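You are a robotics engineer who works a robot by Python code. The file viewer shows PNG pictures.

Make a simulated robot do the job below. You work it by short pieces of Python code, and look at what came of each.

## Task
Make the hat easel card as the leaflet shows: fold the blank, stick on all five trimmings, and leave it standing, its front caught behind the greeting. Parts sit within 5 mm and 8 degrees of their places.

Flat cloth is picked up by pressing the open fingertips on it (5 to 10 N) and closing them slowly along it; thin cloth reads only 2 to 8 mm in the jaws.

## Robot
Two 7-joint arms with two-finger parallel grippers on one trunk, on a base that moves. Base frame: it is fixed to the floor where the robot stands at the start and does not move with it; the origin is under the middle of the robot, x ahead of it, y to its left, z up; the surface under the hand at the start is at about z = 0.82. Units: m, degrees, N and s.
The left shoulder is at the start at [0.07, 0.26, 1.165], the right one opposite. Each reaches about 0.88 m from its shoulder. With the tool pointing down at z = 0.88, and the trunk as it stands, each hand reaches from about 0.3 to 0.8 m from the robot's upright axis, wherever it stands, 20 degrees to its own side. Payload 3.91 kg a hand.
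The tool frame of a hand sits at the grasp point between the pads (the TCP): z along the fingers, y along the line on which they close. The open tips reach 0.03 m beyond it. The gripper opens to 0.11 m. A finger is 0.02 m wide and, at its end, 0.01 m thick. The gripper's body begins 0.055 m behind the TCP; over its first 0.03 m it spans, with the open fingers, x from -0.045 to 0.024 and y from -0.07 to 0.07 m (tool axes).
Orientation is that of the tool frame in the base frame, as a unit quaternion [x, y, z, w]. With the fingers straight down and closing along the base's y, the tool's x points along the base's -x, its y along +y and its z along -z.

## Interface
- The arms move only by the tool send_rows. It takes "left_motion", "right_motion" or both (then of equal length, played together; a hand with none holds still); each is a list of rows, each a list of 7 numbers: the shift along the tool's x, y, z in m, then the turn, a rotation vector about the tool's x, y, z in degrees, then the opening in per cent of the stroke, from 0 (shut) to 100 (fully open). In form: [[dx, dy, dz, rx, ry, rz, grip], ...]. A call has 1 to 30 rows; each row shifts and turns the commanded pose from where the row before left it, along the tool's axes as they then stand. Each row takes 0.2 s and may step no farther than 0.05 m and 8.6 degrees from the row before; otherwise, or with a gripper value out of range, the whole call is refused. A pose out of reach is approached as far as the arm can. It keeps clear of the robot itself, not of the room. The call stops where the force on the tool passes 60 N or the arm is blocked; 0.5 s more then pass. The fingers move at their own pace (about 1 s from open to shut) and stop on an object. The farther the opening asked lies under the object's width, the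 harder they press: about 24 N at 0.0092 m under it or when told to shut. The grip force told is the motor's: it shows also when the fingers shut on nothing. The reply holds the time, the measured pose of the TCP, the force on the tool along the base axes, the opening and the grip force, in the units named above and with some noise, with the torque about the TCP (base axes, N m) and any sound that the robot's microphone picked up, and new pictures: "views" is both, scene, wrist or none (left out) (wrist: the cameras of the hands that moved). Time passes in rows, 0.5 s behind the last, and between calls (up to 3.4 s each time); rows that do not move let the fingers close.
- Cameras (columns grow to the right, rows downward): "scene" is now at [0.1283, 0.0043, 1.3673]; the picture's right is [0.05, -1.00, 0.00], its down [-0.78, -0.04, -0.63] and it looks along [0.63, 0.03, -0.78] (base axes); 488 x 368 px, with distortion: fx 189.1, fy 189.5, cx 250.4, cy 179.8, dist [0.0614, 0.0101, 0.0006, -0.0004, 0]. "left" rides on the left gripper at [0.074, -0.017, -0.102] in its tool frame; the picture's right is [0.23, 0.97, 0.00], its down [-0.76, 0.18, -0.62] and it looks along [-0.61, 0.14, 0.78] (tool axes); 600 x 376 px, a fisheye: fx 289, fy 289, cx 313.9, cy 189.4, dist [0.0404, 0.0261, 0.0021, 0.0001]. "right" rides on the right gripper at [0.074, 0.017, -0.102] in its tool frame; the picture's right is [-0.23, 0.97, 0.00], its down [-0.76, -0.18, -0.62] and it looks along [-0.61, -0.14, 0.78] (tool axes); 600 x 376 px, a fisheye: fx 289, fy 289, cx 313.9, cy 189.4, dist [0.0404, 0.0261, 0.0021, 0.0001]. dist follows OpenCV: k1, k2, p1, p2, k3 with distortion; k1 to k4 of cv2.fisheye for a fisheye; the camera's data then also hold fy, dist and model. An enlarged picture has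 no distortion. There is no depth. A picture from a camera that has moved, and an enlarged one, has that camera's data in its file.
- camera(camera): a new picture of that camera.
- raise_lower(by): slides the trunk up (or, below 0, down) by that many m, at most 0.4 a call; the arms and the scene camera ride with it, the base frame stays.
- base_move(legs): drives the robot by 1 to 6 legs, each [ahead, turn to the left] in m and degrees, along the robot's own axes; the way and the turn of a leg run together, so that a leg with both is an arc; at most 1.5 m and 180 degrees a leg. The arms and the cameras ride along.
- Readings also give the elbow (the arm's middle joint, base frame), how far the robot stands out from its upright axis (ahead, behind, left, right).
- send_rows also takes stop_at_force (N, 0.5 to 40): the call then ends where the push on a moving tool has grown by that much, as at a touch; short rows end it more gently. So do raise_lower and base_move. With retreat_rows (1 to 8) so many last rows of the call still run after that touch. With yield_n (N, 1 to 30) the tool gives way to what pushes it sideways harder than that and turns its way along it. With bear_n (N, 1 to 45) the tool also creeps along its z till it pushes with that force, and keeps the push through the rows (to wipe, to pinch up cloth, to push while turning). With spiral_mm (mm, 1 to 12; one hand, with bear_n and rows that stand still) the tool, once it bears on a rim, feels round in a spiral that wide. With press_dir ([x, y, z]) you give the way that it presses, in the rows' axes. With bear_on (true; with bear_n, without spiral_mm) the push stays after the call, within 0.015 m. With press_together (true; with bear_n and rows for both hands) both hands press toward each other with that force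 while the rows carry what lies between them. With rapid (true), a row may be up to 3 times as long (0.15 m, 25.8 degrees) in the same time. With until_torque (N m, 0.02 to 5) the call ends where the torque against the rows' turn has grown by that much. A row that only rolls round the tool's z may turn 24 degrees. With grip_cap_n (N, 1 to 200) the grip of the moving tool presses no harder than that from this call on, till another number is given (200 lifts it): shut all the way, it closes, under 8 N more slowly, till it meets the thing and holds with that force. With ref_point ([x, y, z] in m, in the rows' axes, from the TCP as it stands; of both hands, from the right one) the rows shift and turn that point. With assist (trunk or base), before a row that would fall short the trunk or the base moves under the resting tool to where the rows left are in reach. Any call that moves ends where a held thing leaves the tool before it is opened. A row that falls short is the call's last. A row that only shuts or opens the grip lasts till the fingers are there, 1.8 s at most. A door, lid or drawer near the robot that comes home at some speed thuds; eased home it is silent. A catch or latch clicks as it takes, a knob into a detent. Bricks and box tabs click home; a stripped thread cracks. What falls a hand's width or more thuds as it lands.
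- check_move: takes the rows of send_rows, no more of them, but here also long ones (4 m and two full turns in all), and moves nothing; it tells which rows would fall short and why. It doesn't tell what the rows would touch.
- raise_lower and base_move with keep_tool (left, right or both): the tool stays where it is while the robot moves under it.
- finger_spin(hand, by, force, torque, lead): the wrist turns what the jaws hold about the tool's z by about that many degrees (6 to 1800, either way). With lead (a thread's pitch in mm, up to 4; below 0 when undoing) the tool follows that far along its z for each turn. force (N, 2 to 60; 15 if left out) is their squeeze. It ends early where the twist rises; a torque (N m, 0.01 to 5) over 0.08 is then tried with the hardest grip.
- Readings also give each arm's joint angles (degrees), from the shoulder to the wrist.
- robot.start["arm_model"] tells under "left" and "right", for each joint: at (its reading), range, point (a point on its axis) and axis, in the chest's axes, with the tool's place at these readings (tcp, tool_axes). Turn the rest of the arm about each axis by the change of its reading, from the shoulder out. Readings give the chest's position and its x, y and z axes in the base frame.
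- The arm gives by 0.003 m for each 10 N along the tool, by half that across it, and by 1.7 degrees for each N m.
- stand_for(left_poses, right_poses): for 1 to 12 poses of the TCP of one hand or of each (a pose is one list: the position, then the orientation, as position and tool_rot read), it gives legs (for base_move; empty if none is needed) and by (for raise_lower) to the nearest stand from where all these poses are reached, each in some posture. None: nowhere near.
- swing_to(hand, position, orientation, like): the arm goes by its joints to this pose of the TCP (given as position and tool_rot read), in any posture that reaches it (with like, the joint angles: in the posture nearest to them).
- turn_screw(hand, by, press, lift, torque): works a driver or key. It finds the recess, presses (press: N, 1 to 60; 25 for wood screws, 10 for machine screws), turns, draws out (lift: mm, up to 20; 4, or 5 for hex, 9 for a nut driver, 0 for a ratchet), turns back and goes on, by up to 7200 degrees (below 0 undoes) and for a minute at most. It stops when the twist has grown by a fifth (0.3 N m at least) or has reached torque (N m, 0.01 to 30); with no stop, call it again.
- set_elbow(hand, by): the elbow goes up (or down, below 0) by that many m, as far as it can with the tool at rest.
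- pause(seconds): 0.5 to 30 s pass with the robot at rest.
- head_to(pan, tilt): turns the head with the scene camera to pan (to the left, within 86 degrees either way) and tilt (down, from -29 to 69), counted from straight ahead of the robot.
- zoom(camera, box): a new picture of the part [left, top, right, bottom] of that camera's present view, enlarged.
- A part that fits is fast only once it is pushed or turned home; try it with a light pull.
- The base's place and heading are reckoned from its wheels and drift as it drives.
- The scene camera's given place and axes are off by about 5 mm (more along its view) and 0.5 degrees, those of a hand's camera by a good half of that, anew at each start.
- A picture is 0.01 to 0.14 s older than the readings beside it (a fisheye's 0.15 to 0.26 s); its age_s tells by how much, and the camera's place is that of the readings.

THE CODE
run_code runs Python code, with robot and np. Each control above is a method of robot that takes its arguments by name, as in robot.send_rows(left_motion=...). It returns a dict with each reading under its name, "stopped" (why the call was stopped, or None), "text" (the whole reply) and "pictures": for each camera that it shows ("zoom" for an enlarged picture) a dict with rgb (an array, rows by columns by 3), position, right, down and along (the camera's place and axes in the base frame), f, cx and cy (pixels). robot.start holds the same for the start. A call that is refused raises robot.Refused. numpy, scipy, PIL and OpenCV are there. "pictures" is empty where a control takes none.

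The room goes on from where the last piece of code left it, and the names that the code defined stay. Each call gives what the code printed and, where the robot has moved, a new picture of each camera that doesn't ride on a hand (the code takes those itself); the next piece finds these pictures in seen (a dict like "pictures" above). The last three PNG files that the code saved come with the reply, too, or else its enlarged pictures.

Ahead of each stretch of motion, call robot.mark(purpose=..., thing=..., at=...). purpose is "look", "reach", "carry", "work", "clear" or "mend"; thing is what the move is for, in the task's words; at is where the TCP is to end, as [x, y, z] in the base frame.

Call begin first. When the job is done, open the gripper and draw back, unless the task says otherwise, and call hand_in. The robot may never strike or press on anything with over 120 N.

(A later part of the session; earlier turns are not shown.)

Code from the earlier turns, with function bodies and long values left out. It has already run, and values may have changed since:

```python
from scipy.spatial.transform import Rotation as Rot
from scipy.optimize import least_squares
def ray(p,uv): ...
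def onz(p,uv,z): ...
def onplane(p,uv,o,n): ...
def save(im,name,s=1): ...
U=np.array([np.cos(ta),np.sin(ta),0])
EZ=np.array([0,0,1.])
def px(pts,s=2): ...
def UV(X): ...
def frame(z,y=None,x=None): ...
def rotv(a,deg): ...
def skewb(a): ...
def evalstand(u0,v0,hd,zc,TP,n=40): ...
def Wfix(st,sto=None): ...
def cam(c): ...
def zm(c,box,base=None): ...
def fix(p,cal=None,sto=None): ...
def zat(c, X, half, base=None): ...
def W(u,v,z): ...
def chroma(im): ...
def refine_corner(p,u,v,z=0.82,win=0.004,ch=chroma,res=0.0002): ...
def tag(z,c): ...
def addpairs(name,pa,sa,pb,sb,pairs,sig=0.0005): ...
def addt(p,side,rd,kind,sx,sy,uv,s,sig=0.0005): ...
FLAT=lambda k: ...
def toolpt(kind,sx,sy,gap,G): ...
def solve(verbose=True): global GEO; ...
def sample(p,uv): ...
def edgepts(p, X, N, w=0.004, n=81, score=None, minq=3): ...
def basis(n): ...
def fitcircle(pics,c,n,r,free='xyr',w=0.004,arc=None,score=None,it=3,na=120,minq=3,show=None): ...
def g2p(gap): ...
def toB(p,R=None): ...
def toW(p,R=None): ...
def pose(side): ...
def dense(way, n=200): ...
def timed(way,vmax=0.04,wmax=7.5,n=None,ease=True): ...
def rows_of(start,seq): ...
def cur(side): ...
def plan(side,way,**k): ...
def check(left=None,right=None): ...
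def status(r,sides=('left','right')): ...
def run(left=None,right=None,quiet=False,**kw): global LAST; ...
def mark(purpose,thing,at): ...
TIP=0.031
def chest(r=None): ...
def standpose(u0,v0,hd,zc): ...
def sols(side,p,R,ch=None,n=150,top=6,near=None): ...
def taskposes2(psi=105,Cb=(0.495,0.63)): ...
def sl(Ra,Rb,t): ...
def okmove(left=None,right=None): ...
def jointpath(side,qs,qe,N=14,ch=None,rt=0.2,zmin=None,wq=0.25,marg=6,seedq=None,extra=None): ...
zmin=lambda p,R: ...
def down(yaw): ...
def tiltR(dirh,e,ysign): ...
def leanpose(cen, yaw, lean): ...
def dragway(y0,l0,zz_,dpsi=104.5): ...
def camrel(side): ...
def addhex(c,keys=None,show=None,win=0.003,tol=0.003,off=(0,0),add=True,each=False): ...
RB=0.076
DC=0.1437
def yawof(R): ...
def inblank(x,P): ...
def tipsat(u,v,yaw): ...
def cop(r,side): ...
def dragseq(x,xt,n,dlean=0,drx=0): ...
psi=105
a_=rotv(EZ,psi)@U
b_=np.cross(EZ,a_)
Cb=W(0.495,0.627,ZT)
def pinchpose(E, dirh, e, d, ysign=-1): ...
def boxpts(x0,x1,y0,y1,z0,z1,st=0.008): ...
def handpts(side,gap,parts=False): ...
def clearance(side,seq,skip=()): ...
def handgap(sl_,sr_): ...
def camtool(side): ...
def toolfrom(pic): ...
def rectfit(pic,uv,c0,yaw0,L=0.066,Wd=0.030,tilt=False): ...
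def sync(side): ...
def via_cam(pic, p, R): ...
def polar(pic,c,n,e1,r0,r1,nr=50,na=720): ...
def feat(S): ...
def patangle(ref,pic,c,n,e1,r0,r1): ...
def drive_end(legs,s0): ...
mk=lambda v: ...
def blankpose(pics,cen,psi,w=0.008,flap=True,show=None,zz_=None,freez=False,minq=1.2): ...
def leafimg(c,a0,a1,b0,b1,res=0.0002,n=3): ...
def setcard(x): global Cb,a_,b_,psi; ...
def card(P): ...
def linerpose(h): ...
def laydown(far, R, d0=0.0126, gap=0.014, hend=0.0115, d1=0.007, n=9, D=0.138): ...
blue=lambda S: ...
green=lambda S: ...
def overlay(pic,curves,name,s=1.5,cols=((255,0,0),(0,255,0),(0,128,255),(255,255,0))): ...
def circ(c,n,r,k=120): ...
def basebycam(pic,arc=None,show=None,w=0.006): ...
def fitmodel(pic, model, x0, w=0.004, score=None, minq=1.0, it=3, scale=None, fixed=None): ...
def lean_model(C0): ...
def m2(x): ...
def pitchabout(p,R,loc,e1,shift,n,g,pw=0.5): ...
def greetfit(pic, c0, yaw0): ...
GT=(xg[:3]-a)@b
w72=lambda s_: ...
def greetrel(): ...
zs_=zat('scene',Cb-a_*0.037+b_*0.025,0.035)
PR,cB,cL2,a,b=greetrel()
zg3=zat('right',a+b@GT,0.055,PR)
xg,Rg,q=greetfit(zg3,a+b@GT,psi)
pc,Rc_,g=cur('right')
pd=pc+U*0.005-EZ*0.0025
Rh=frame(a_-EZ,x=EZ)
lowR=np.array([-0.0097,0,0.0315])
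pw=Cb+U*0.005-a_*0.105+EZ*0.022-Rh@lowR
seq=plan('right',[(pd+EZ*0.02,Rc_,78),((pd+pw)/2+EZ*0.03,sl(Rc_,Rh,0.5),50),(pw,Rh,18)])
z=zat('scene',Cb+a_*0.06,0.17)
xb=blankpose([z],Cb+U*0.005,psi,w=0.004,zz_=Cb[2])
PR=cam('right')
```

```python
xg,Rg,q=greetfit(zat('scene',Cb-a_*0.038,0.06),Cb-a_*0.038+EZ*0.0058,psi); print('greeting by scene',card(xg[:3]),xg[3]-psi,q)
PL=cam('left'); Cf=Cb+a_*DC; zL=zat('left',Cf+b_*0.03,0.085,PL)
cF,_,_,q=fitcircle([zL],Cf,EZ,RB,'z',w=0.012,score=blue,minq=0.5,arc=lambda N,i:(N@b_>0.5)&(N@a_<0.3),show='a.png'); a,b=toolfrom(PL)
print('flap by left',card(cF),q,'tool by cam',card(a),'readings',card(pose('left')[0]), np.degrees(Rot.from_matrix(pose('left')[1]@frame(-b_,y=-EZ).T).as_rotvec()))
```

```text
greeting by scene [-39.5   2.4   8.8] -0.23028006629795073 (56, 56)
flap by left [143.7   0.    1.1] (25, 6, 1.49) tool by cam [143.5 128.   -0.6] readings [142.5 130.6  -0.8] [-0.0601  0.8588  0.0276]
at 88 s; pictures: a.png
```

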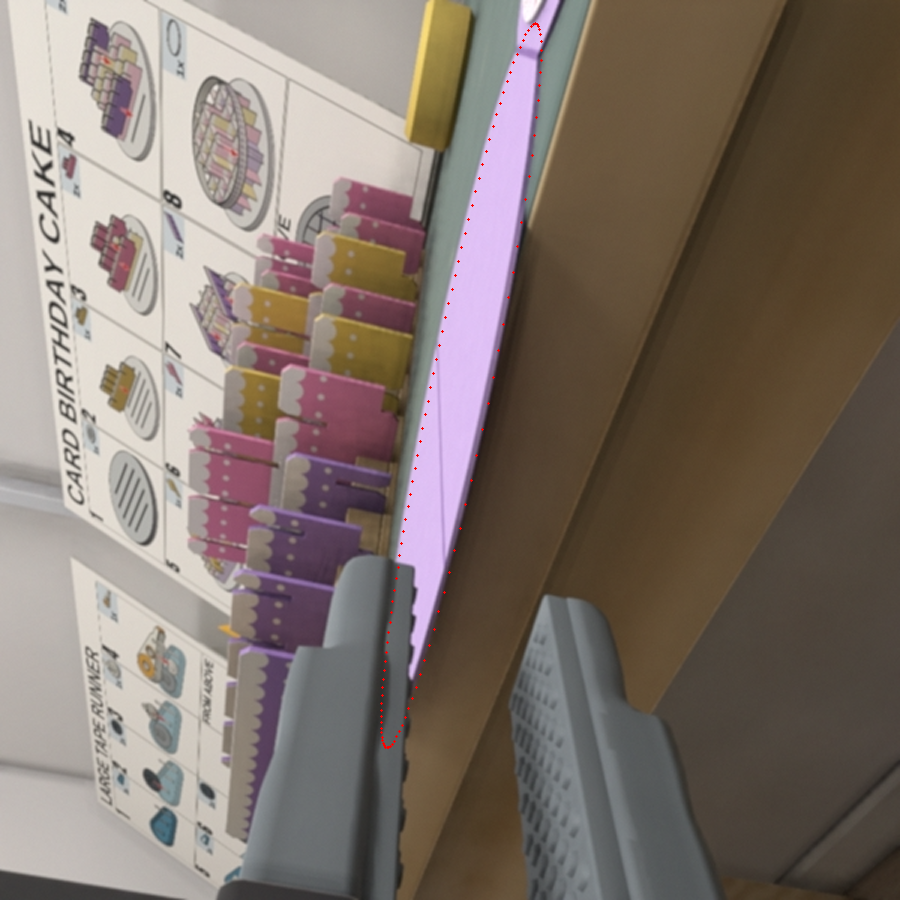

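```python
sync('left'); Rf0=frame(-b_,y=-EZ)
pF=Cb+a_*(DC-0.0005)+b_*(0.056+TIP+0.001)+EZ*0.0012
seq=plan('left',[(pF+b_*0.025,Rf0,g2p(0.018)),(pF,Rf0,g2p(0.018))],n=5); print(okmove(left=seq),clearance('left',seq))
mark('reach','fold flap of the blank',pF)
r=run(left=seq)
pl,Rl=pose('left'); z=zat('scene',Cf+b_*0.06,0.04)
def fingeroutline(p,R,gap):
    L=[]
    for s_ in (1,-1):
        for x_ in (-0.0097,0.0097):
            for y_ in (gap/2+0.0008,gap/2+0.0105): L+=[[x_,s_*y_,z_] for z_ in np.linspace(0.004,0.0307,12)]
        L+=[[x_,s_*(gap/2+0.0008),0.0307] for x_ in np.linspace(-.0097,.0097,9)]
    return p+np.array(L)@R.T
overlay(z,[fingeroutline(pl,Rl,0.018),Cf+np.linspace(0,0.076,30)[:,None]*b_],'a.png',2)
PL=cam('left'); save(zm('left',[250,60,400,210],PL)['rgb'],'b.png',1.5); print(card(pl),card(toolfrom(PL)[0]))
```

```text
(True, 'every row is in reach') {'table': (5, 4)}
left uvz [0.3763 0.7391 0.8217] err mm [ 0.2 -0.5  0.8] deg 0.36 F [0.3, 0.5, 0.0] T [0.02, 0.01, 0.05] gap 0.0182 0.0 q [-6.7, 29.1, -35.3, 97.4, 19.1, 8.4, 113.0]
t 89.5 stopped None chest z 1.2601 ["left joints allow a turn about the tool's z of: [300.0, -90.0]"]
[142.7  87.8   2. ] [143.7  85.1   2.6]
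at 90 s; pictures: scene, a.png, b.png
```

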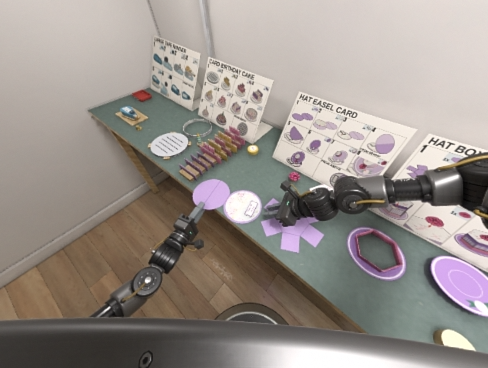

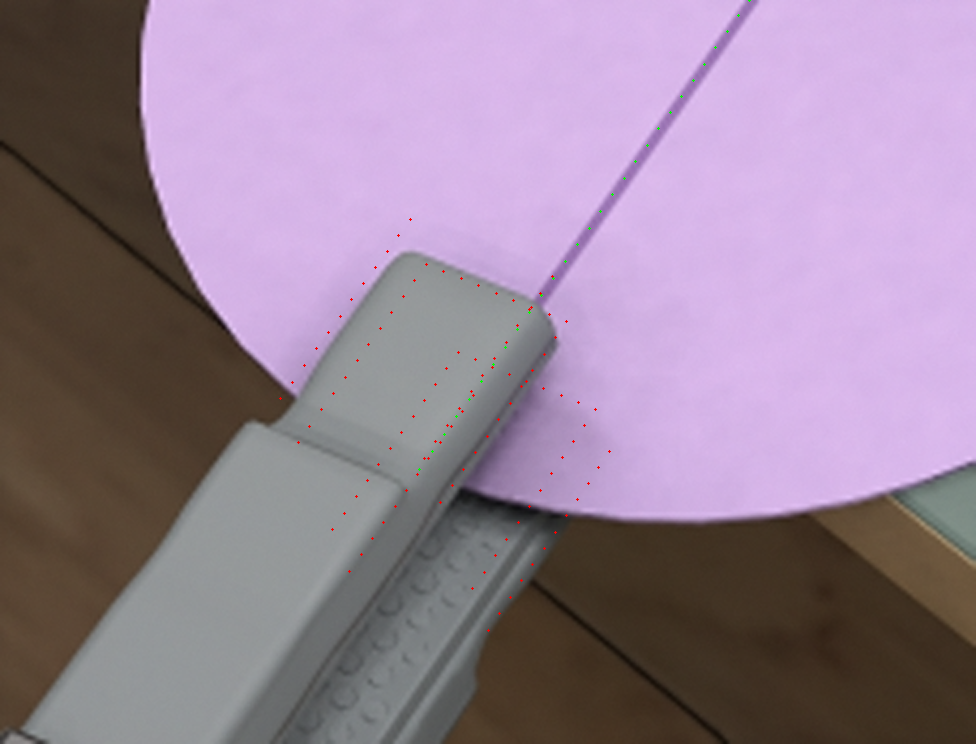

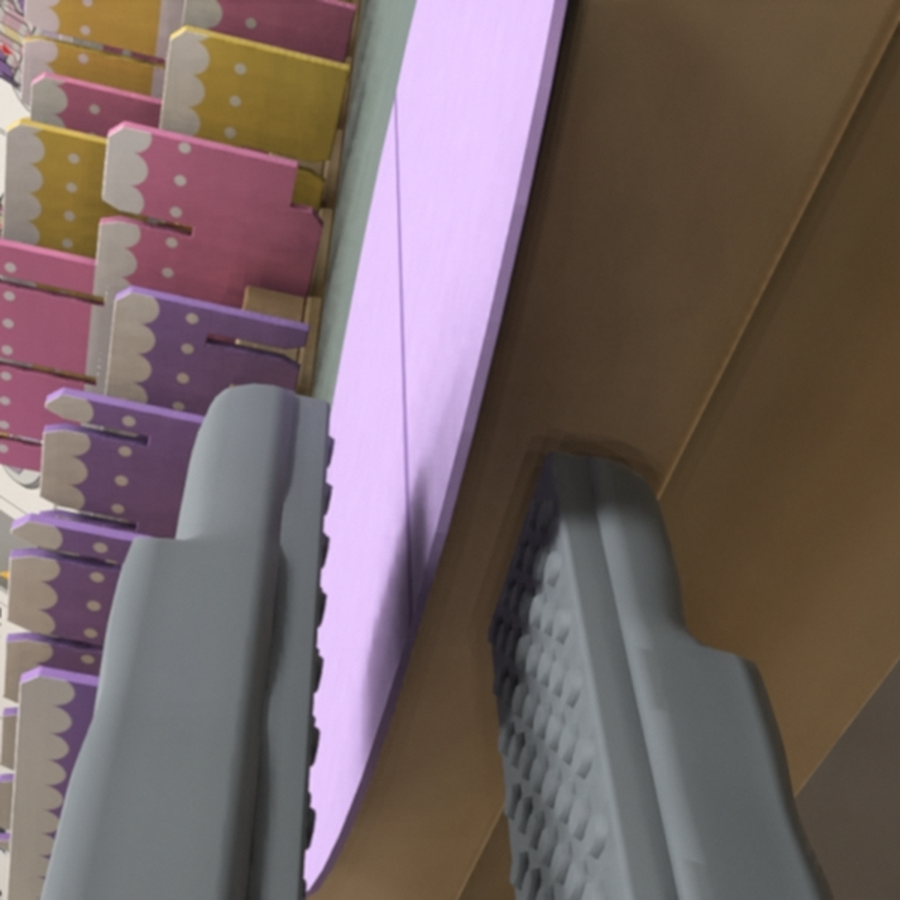

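```python
pc,Rc_,g=cur('left'); pc=pc-EZ*0.001
mark('reach','fold flap of the blank',pc)
r=run(left=[(pc,Rc_,0)]*5,grip_cap_n=20)
P0f,R0f=pc.copy(),Rc_.copy(); Hc=pc-a_*0.0716
def fold1(th): S=rotv(-b_,th); return (Hc+S@(P0f-Hc),S@R0f,0)
def ramp(t0,t1,step):
    n=int(np.ceil(abs(t1-t0)/step))+1; v=np.ones(n); v[0]=0.5; v[-1]=0.5; return t0+(t1-t0)*np.cumsum(v)/v.sum()
s1=[fold1(t_) for t_ in ramp(0,110,8)]; s2=[fold1(t_) for t_ in ramp(110,165,8)]
print(okmove(left=s1+s2),clearance('left',s1+s2),handgap(s1+s2,[cur('right')]))
if r['left_gripper_force']>5 and okmove(left=s1+s2)[0]:
    mark('work','fold flap of the blank',s1[-1][0])
    r=run(left=s1)
    z=zat('scene',Cb+a_*0.03+EZ*0.04,0.15); save(z['rgb'],'a.png',2); save(cam('right')['rgb'],'b.png',2); save(cam('left')['rgb'],'c.png',2)
```

```text
left uvz [0.3756 0.7388 0.8208] err mm [-0.6 -0.6  0.9] deg 0.35 F [0.5, 0.23, 0.48] T [-0.04, -0.04, 0.01] gap 0.0002 24.7 q [-6.8, 29.1, -35.3, 97.3, 19.2, 8.8, 112.9]
t 90.6 stopped None chest z 1.2601 ["left joints allow a turn about the tool's z of: [300.0, -90.0]"]
(True, 'every row is in reach') {'table': (2, 22)} 92
left uvz [0.4016 0.6462 0.8866] err mm [ 1.  -0.7 -0.6] deg 0.84 F [0.7, -1.2, 3.9] T [0.01, -0.15, -0.03] gap 0.0002 24.0 q [-2.7, 27.7, -53.4, 112.8, 35.5, -6.2, -8.5]
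t 94.0 stopped None chest z 1.2598 ["left joints allow a turn about the tool's z of: [170.0, -190.0]"]
at 94 s; pictures: scene, a.png, b.png, c.png
```

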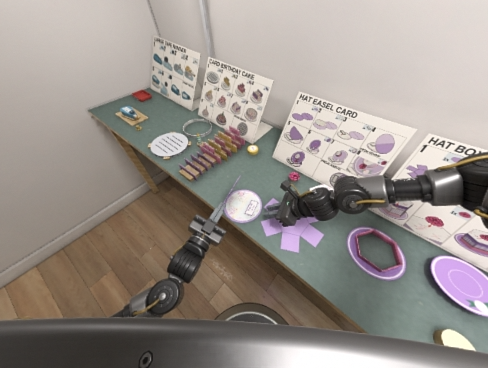

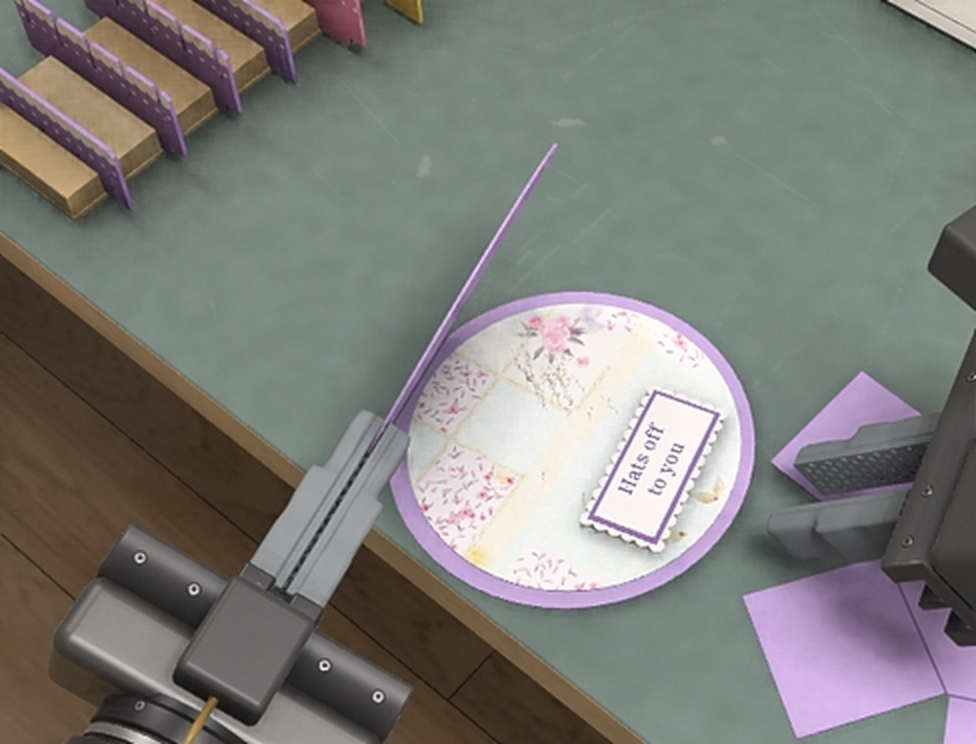

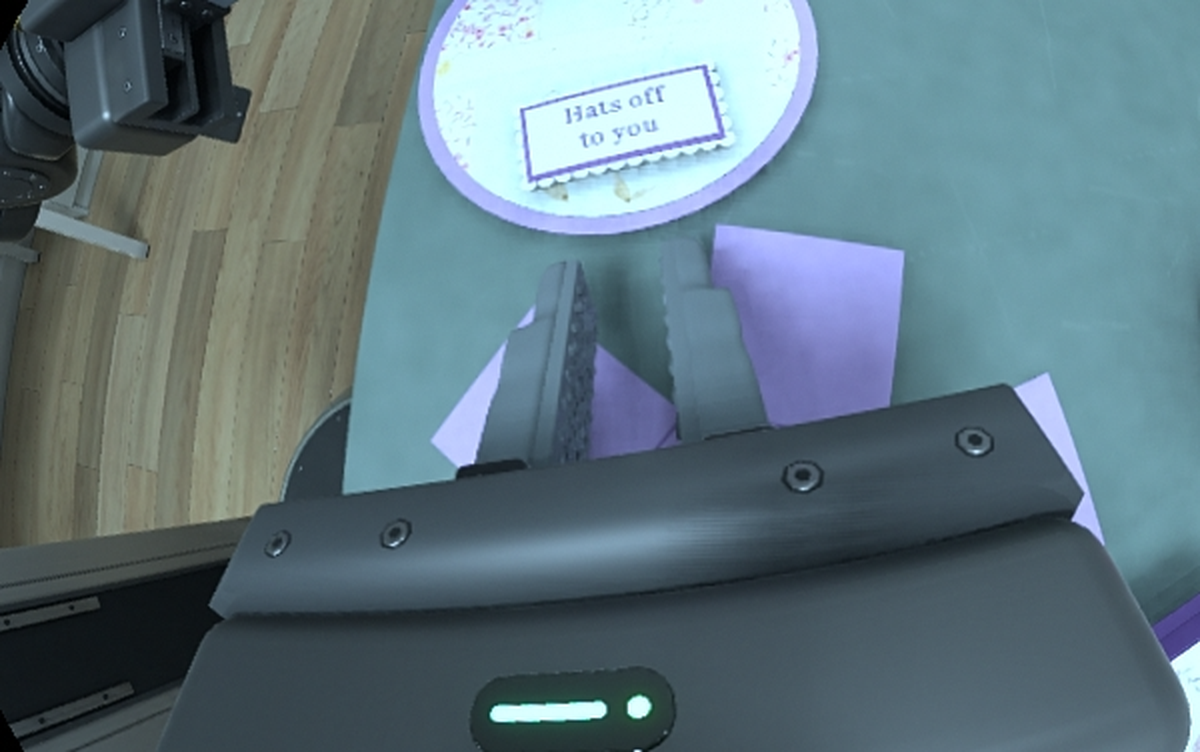

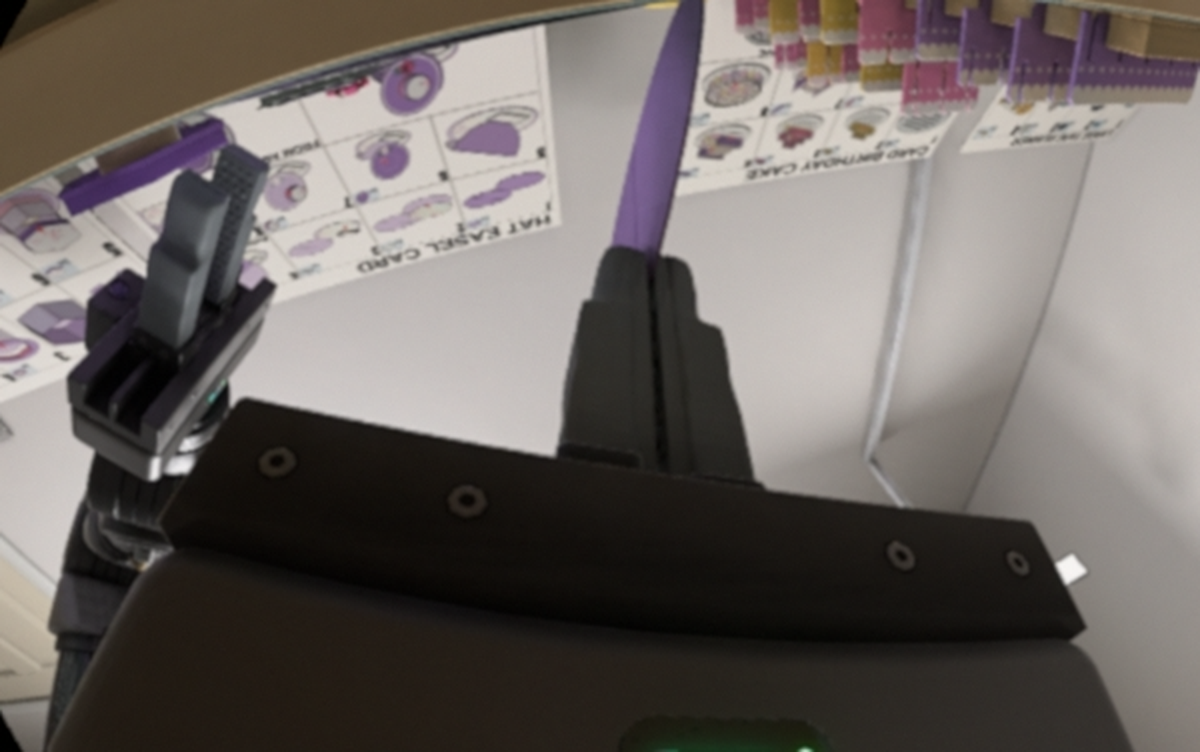

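```python
def fold1(th,g=0,dz=0.001): S=rotv(-b_,th); return (Hc+S@(P0f-Hc)+EZ*dz,S@R0f,g)
s2=[fold1(t_) for t_ in ramp(110,160,8)]+[fold1(160)]*3
s3=[fold1(t_,g2p(gp)) for t_,gp in [(158,0),(154,0.005),(149,0.015),(144,0.027),(140,0.038),(138,0.048),(138,0.05)]]
print(okmove(left=s2+s3),clearance('left',s2+s3))
mark('work','fold flap of the blank',s2[-1][0])
r=run(left=s2+s3)
z=zat('scene',Cb+a_*0.0+EZ*0.04,0.15); save(z['rgb'],'a.png',2); PR=cam('right'); save(PR['rgb'],'b.png',2); PL=cam('left'); save(PL['rgb'],'c.png',2)
```

```text
(True, 'every row is in reach') {'table': (9, 7)}
left uvz [0.4071 0.6194 0.868 ] err mm [-0.6  0.7 -0.8] deg 0.17 F [-0.2, -0.1, 0.2] T [-0.02, -0.02, -0.01] gap 0.0532 0.0 q [-1.7, 25.3, -58.7, 109.2, 39.6, -4.3, -37.0]
t 98.4 stopped None chest z 1.2601 ["left joints allow a turn about the tool's z of: [140.0, -220.0]"]
at 98 s; pictures: scene, a.png, b.png, c.png
```

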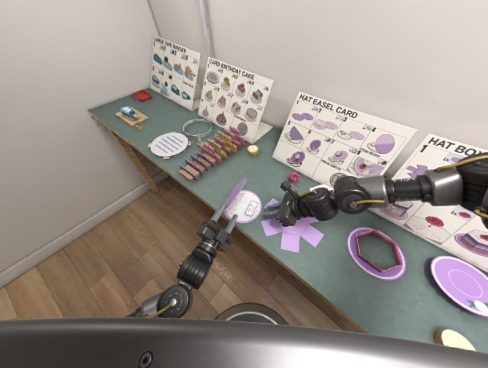

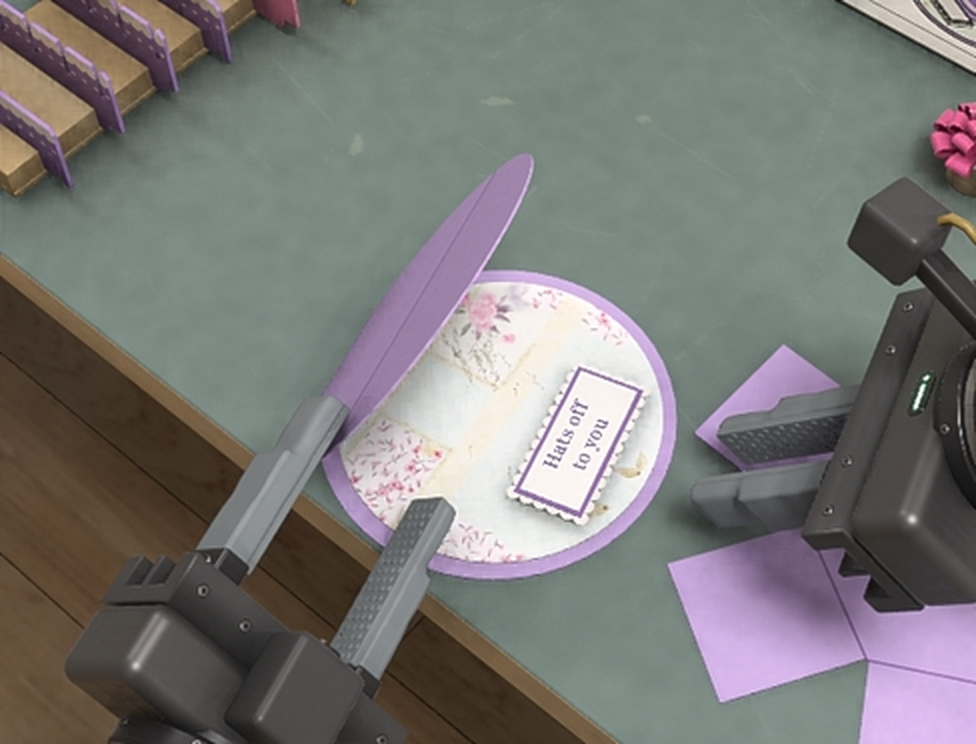

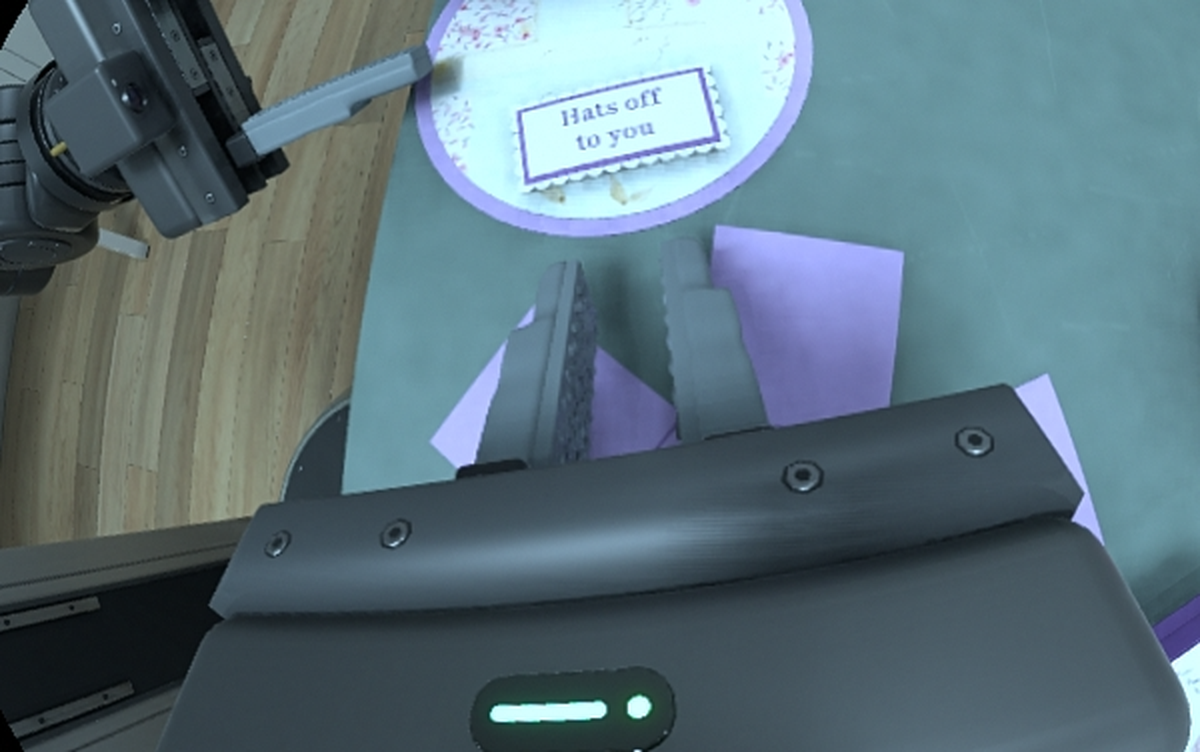

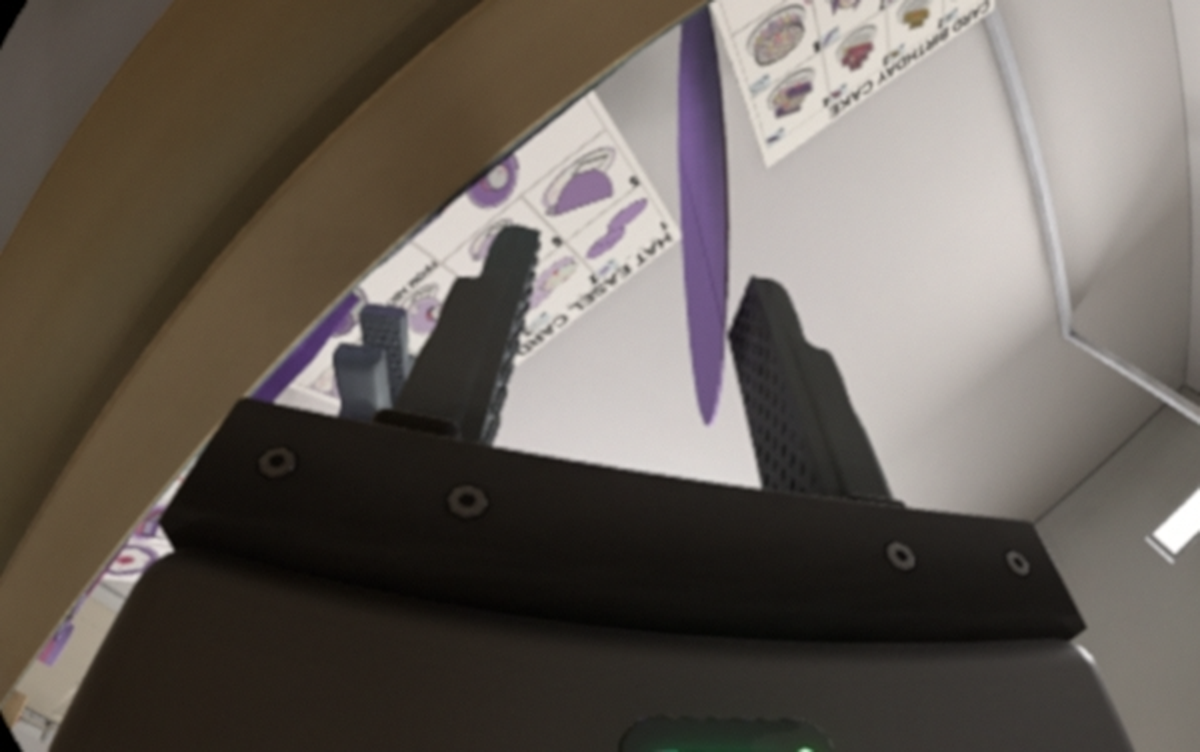

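```python
HL=DC/2
def chain(th1,th2,C=None,a=None):
    C=Cb if C is None else C; a=a_ if a is None else a
    H=C+a*HL-EZ*0.0004; d1=a*np.cos(np.radians(th1))+EZ*np.sin(np.radians(th1)); Rg=H+d1*HL
    d2=a*np.cos(np.radians(th1+th2))+EZ*np.sin(np.radians(th1+th2)); return H,d1,Rg,d2
def cardcurves(th1,th2,C=None,a=None,k=40):
    a=a_ if a is None else a; b=np.cross(EZ,a); H,d1,Rg,d2=chain(th1,th2,C,a)
    t=np.radians(np.linspace(-88,88,k)); Nf=np.cos(t)[:,None]*d2+np.sin(t)[:,None]*b
    t=np.radians(np.r_[np.linspace(-88,-22,k//2),np.linspace(22,88,k//2)]); Nb=-np.cos(t)[:,None]*d1+np.sin(t)[:,None]*b
    return Rg,Nf,Nb
def fitfold(pic,th1,th2,fit2=True,w=0.004,show=None,mask=None):
    f=fix(pic); x=np.array([th1,th2],float)
    for it in range(4):
        Rg,Nf,Nb=cardcurves(*x); N=np.vstack([Nf,Nb]); P=Rg+RB*N
        # search across the outline as the picture shows it
        T=np.gradient(P,axis=0); v=P-f['position']; Nn=np.cross(T,v); Nn/=np.linalg.norm(Nn,axis=1)[:,None]; Nn*=np.sign((Nn*N).sum(1))[:,None]
        m=np.ones(len(P),bool) if mask is None else mask(P)
        uv,ok,tt=edgepts(pic,P[m],Nn[m],w=w if it==0 else 0.0015,minq=2)
        idx=np.where(m)[0][ok]; dr=ray(f,uv)
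        def res(x):
            Rg,Nf,Nb=cardcurves(*x); Q=(Rg+RB*np.vstack([Nf,Nb]))[idx]; v=Q-f['position']; e=v-dr*(v*dr).sum(1)[:,None]
            return np.r_[(e*Nn[idx]).sum(1),(x[1]-th2)*(1e-6 if fit2 else 1)]
        s=least_squares(res,x,loss='cauchy',f_scale=0.0005); x=s.x
    if show:
        Rg,Nf,Nb=cardcurves(*x); overlay(pic,[Rg+RB*Nf,Rg+RB*Nb,circ(Cb,EZ,RB)],show,2)
    return x,(len(idx),int((np.abs(s.fun)<0.0007).sum()))
def refit_base(z,arc=None):
    zg=zat('scene',Cb-a_*0.038,0.06); xg,Rg,q=greetfit(zg,Cb-a_*0.0383+b_*0.0005+EZ*0.0058,psi)
    c,_,_,q2=fitcircle([z],Cb,EZ,RB,'xy',w=0.004,score=blue,minq=1.2,arc=arc or (lambda N,i:(N@a_<0.1)))
    print('base moved',card(c),'yaw',round(xg[3]+0.23-psi,2),q,q2); setcard([*UV(c)[:2],xg[3]+0.23,Cb[2]])
refit_base(z)
print(fitfold(z,120,0,show='a.png'))
pl,Rl=pose('left'); P=card(pl+np.array([[x_,0.0266,0.02] for x_ in (-0.01,0.01)])@Rl.T); print('upper pad corners, angle',np.degrees(np.arctan2(P[:,2]+0.4,P[:,0]-71.85)))
```

```text
base moved [ 0.1 -0.7  0. ] yaw 0.41 (56, 56) (61, 60, 0.12)
(array([120.777 ,   1.4717]), (75, 55))
upper pad corners, angle [119.1548 113.6391]
at 98 s; pictures: a.png
```

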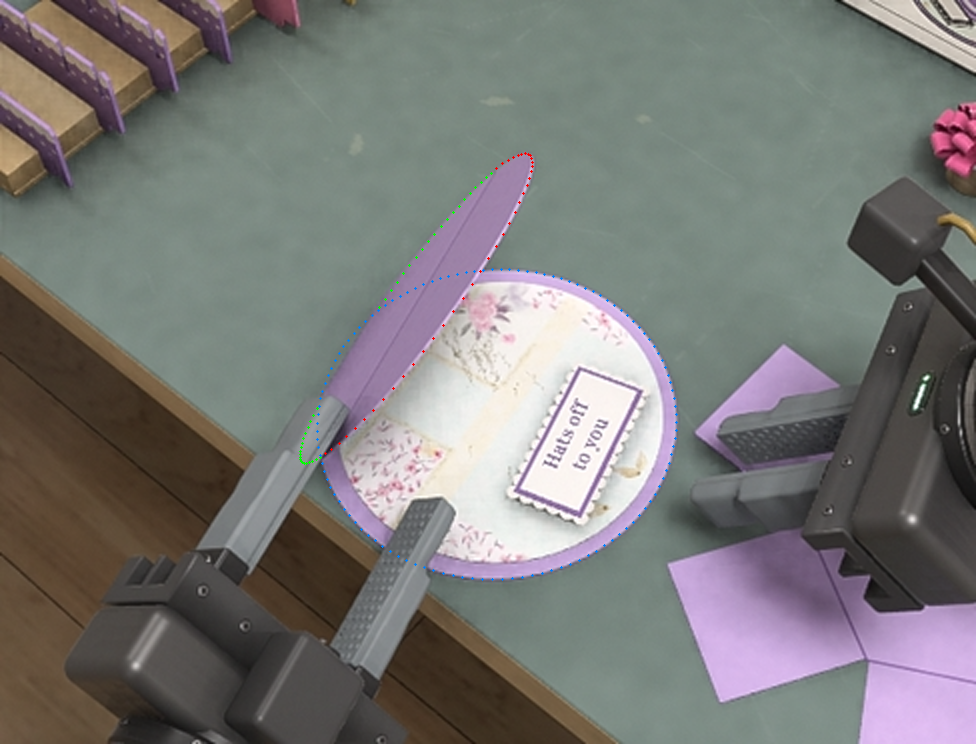

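```python
GRIPD=0.019
def frontgrip(th1,th2,g,dz=0.0,off=None,gd=None):
    H,d1,Rg,d2=chain(th1,th2); R=frame(-b_,x=-d2)
    return (Rg+d2*(gd or GRIPD)+b_*(0.056+TIP)+EZ*dz+(0 if off is None else off),R,g)
pl,Rl=pose('left'); print('left off command',card(pl)-card(cur('left')[0]))
sync('left'); sync('right')
tl=frontgrip(121.5,1,g2p(0.012)); sq=plan('left',[tl],n=6)
Rh=frame(a_-EZ,x=EZ); ph=Cb-a_*0.066+EZ*(0.001+0.005)-Rh@lowR
sr=plan('right',[(ph+EZ*0.008-a_*0.006,Rh,3),(ph,Rh,0)],n=6)
path=[(121,0),(119,35),(117,70),(116,100),(117,112),(123.5,108),(125.5,104)]
full=[frontgrip(*t_,0) for t_ in path]; s5=timed(full,vmax=0.012,wmax=7)
print(len(s5),okmove(left=sq,right=sr),okmove(left=[tl]+s5),clearance('left',s5),clearance('right',sr),handgap(s5,[sr[-1]]))
mark('reach','front half of the blank',tl[0])
r=run(left=sq,right=sr)
z=zat('scene',Cb+EZ*0.04,0.13); PR=cam('right'); PL=cam('left')
pl,Rl=pose('left'); pr,Rr=pose('right')
xx,q=fitfold(z,121,1); print(xx,q); Rg,Nf,Nb=cardcurves(*xx)
overlay(z,[fingeroutline(pl,Rl,r['left_finger_gap']),fingeroutline(pr,Rr,0),np.vstack([Rg+RB*Nf,Rg+RB*Nb])],'a.png',2); save(PR['rgb'],'b.png',2); save(zm('left',[240,60,420,240],PL)['rgb'],'c.png',1.5)
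cB=basebycam(PR,arc=lambda N,i:N@a_<0.2); a,b=toolfrom(PR); print('right low edge rel. base',card(a+b@lowR)-card(cB))
```

```text
left off command [ 0.8  0.6 -0.8]
18 (True, 'every row is in reach') (True, 'every row is in reach') {'table': (27, 17)} {'table': (8, 5), 'lid': (43, 0)} 75
left uvz [0.41   0.6246 0.897 ] err mm [ 2.  -0.1  0.4] deg 0.22 F [0.1, -0.3, 0.7] T [0.0, 0.03, -0.01] gap 0.0114 0.0 q [-2.2, 25.4, -56.0, 114.9, 38.0, -9.5, -24.5]
right uvz [0.5199 0.5462 0.8536] err mm [ 0.6  0.9 -1.2] deg 0.13 F [-1.0, -0.5, -0.2] T [0.0, -0.01, 0.01] gap 0.0 10.0 q [75.0, 26.6, -116.4, 103.5, -12.7, -17.7, -101.2]
t 100.0 stopped None chest z 1.2594 ["left joints allow a turn about the tool's z of: [150.0, -200.0]", "right joints allow a turn about the tool's z of: [300.0, -80.0]"]
[120.9593   1.1782] (70, 54)
base by right [ 2.2  0.9 -1.8] (59, 58, 0.04)
right low edge rel. base [-66.2   0.9   4.9]
at 100 s; pictures: scene, a.png, b.png, c.png
```

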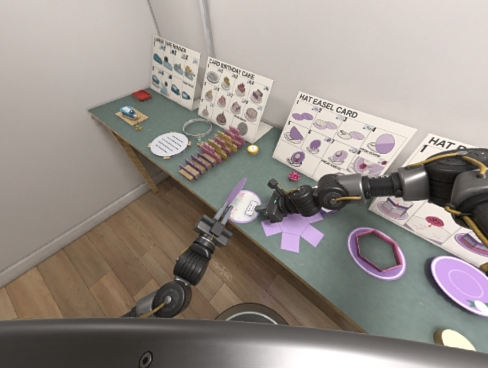

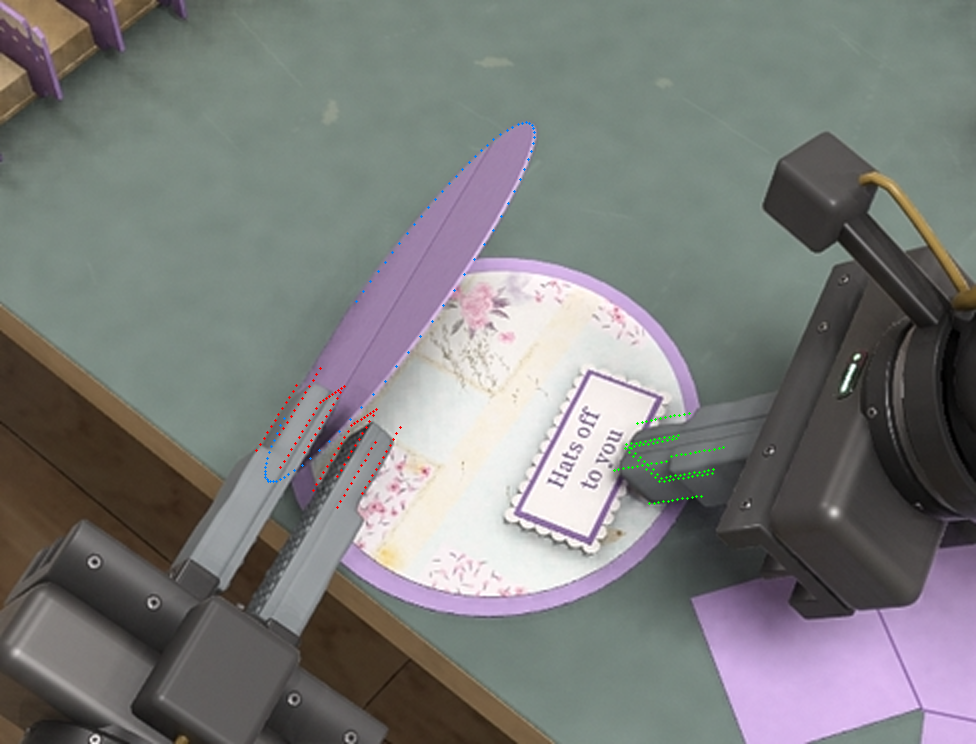

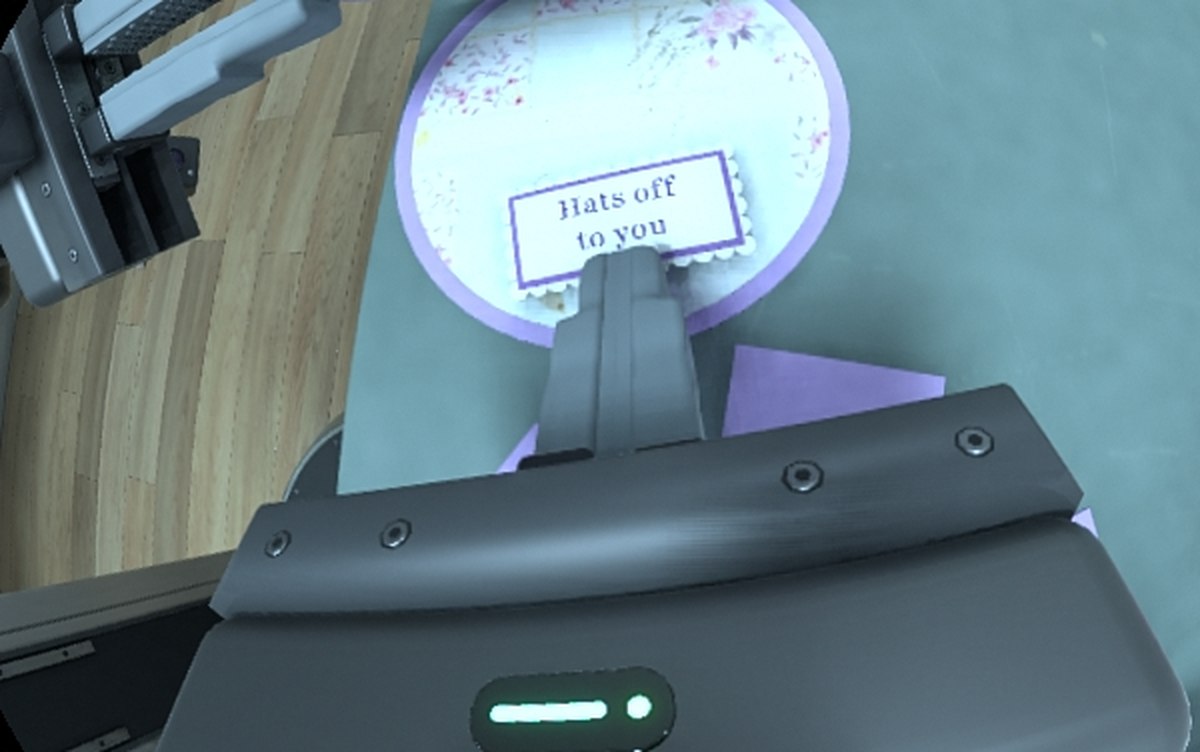

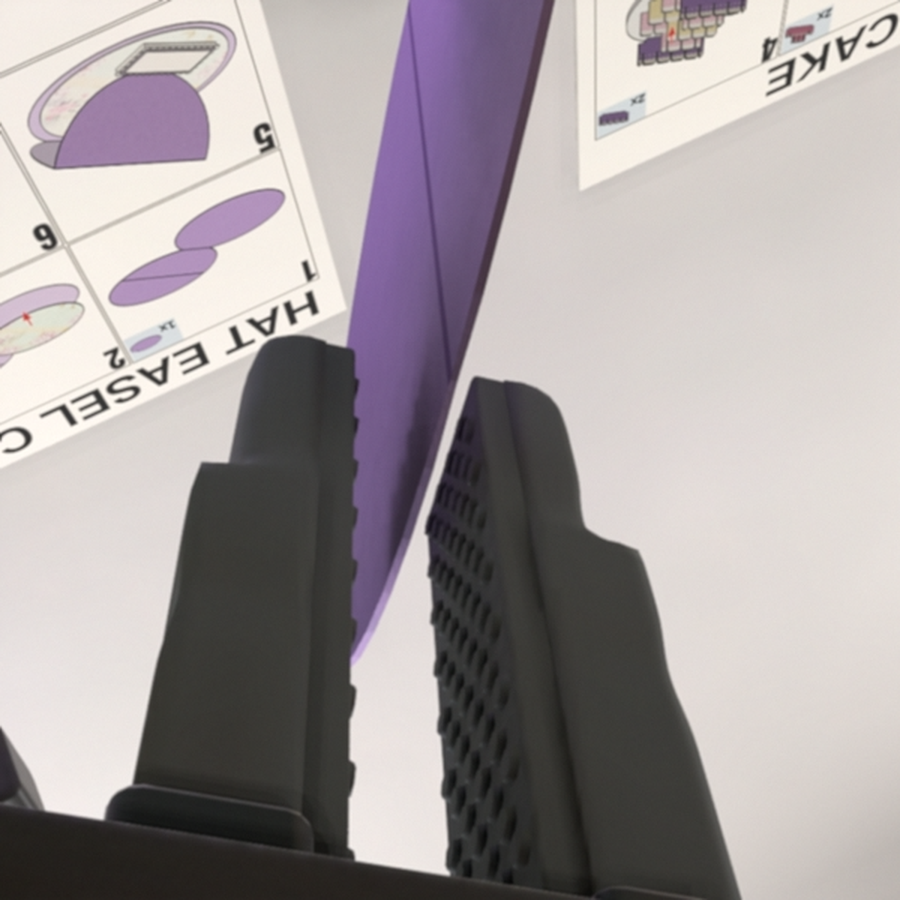

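```python
zz=zm('left',[240,60,420,240],PL); a,b=toolfrom(PL)
for zt in (0.010,0.0125):
    X=onplane(fix(zz),px([451,385],1.5),a+b[:,2]*zt,b[:,2]); print('ridge end in tool',((X-a)@b*1000).round(1))
H,d1,Rg,d2=chain(*xx); print('by readings',((Rg+b_*0.076-pl)@Rl*1000).round(1))
pc,Rc_,g=cur('right')
mark('work','base of the blank (hold down)',pc-EZ*0.004)
r=run(right=[(pc-EZ*0.002,Rc_,0)]*7,bear_n=8,bear_on=True,press_dir=[float(t_) for t_ in Rc_.T@-EZ])
pc,Rc_,g=cur('left')
mark('reach','front half of the blank',pc)
r=run(left=[(pc,Rc_,0)]*4); status(r,['right'])
z=zat('scene',Cb+EZ*0.04,0.13); refit_base(z,lambda N,i:(N@a_<0.1)&(N@a_>-0.9)); xx,q=fitfold(z,121,1,show='a.png'); print(xx,q)
```

```text
ridge end in tool [17.9  0.8 10. ]
ridge end in tool [16.7  1.3 12.5]
by readings [19.4  0.6  9.1]
right uvz [0.5206 0.5466 0.8488] err mm [ 1.4  1.2 -4. ] deg 0.32 F [0.62, -1.04, 8.13] T [0.04, -0.02, -0.03] gap 0.0 9.9 q [74.3, 26.6, -116.4, 103.0, -11.7, -17.6, -102.1]
t 101.6 stopped None chest z 1.2594 ["right joints allow a turn about the tool's z of: [300.0, -80.0]"]
left uvz [0.4095 0.6248 0.8974] err mm [1.6 0.2 0.8] deg 0.21 F [-0.85, -0.04, 0.13] T [-0.03, -0.06, -0.09] gap 0.0 24.5 q [-2.1, 25.5, -56.0, 114.9, 37.9, -9.3, -24.5]
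t 103.4 stopped None chest z 1.26 ["left joints allow a turn about the tool's z of: [150.0, -200.0]"]
right uvz [0.5206 0.5466 0.8488] err mm [ 1.4  1.2 -4. ] deg 0.32 F [0.79, -1.15, 7.81] T [0.08, 0.0, 0.01] gap 0.0 10.5 q [74.3, 26.6, -116.4, 102.9, -11.7, -17.7, -102.0]
t 103.4 stopped None chest z 1.26 ["left joints allow a turn about the tool's z of: [150.0, -200.0]"]
base moved [ 0.1 -0.   0. ] yaw -0.04 (52, 52) (46, 45, 0.1)
[121.7114   1.969 ] (71, 51)
at 103 s; pictures: scene, a.png
```

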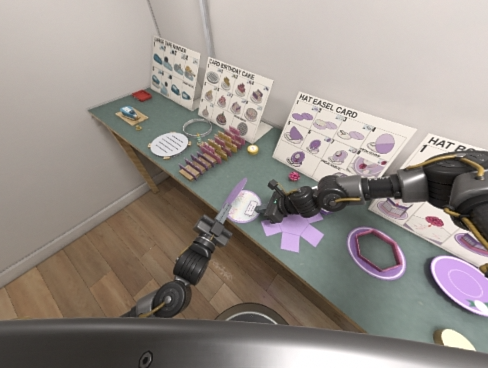

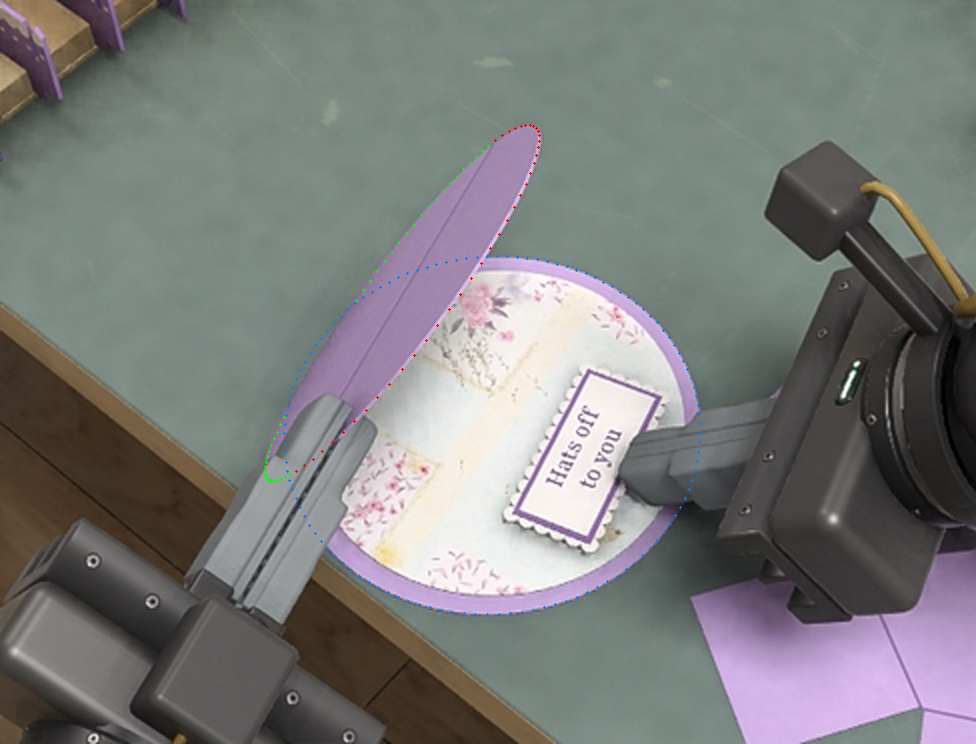

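```python
import inspect
ps=cam('scene'); pl=cam('left'); pr=cam('right')
save(ps['rgb'],'s.png',2); save(pl['rgb'],'l.png',2); save(pr['rgb'],'r.png',2)
```

```text
at 103 s; pictures: s.png, l.png, r.png
```

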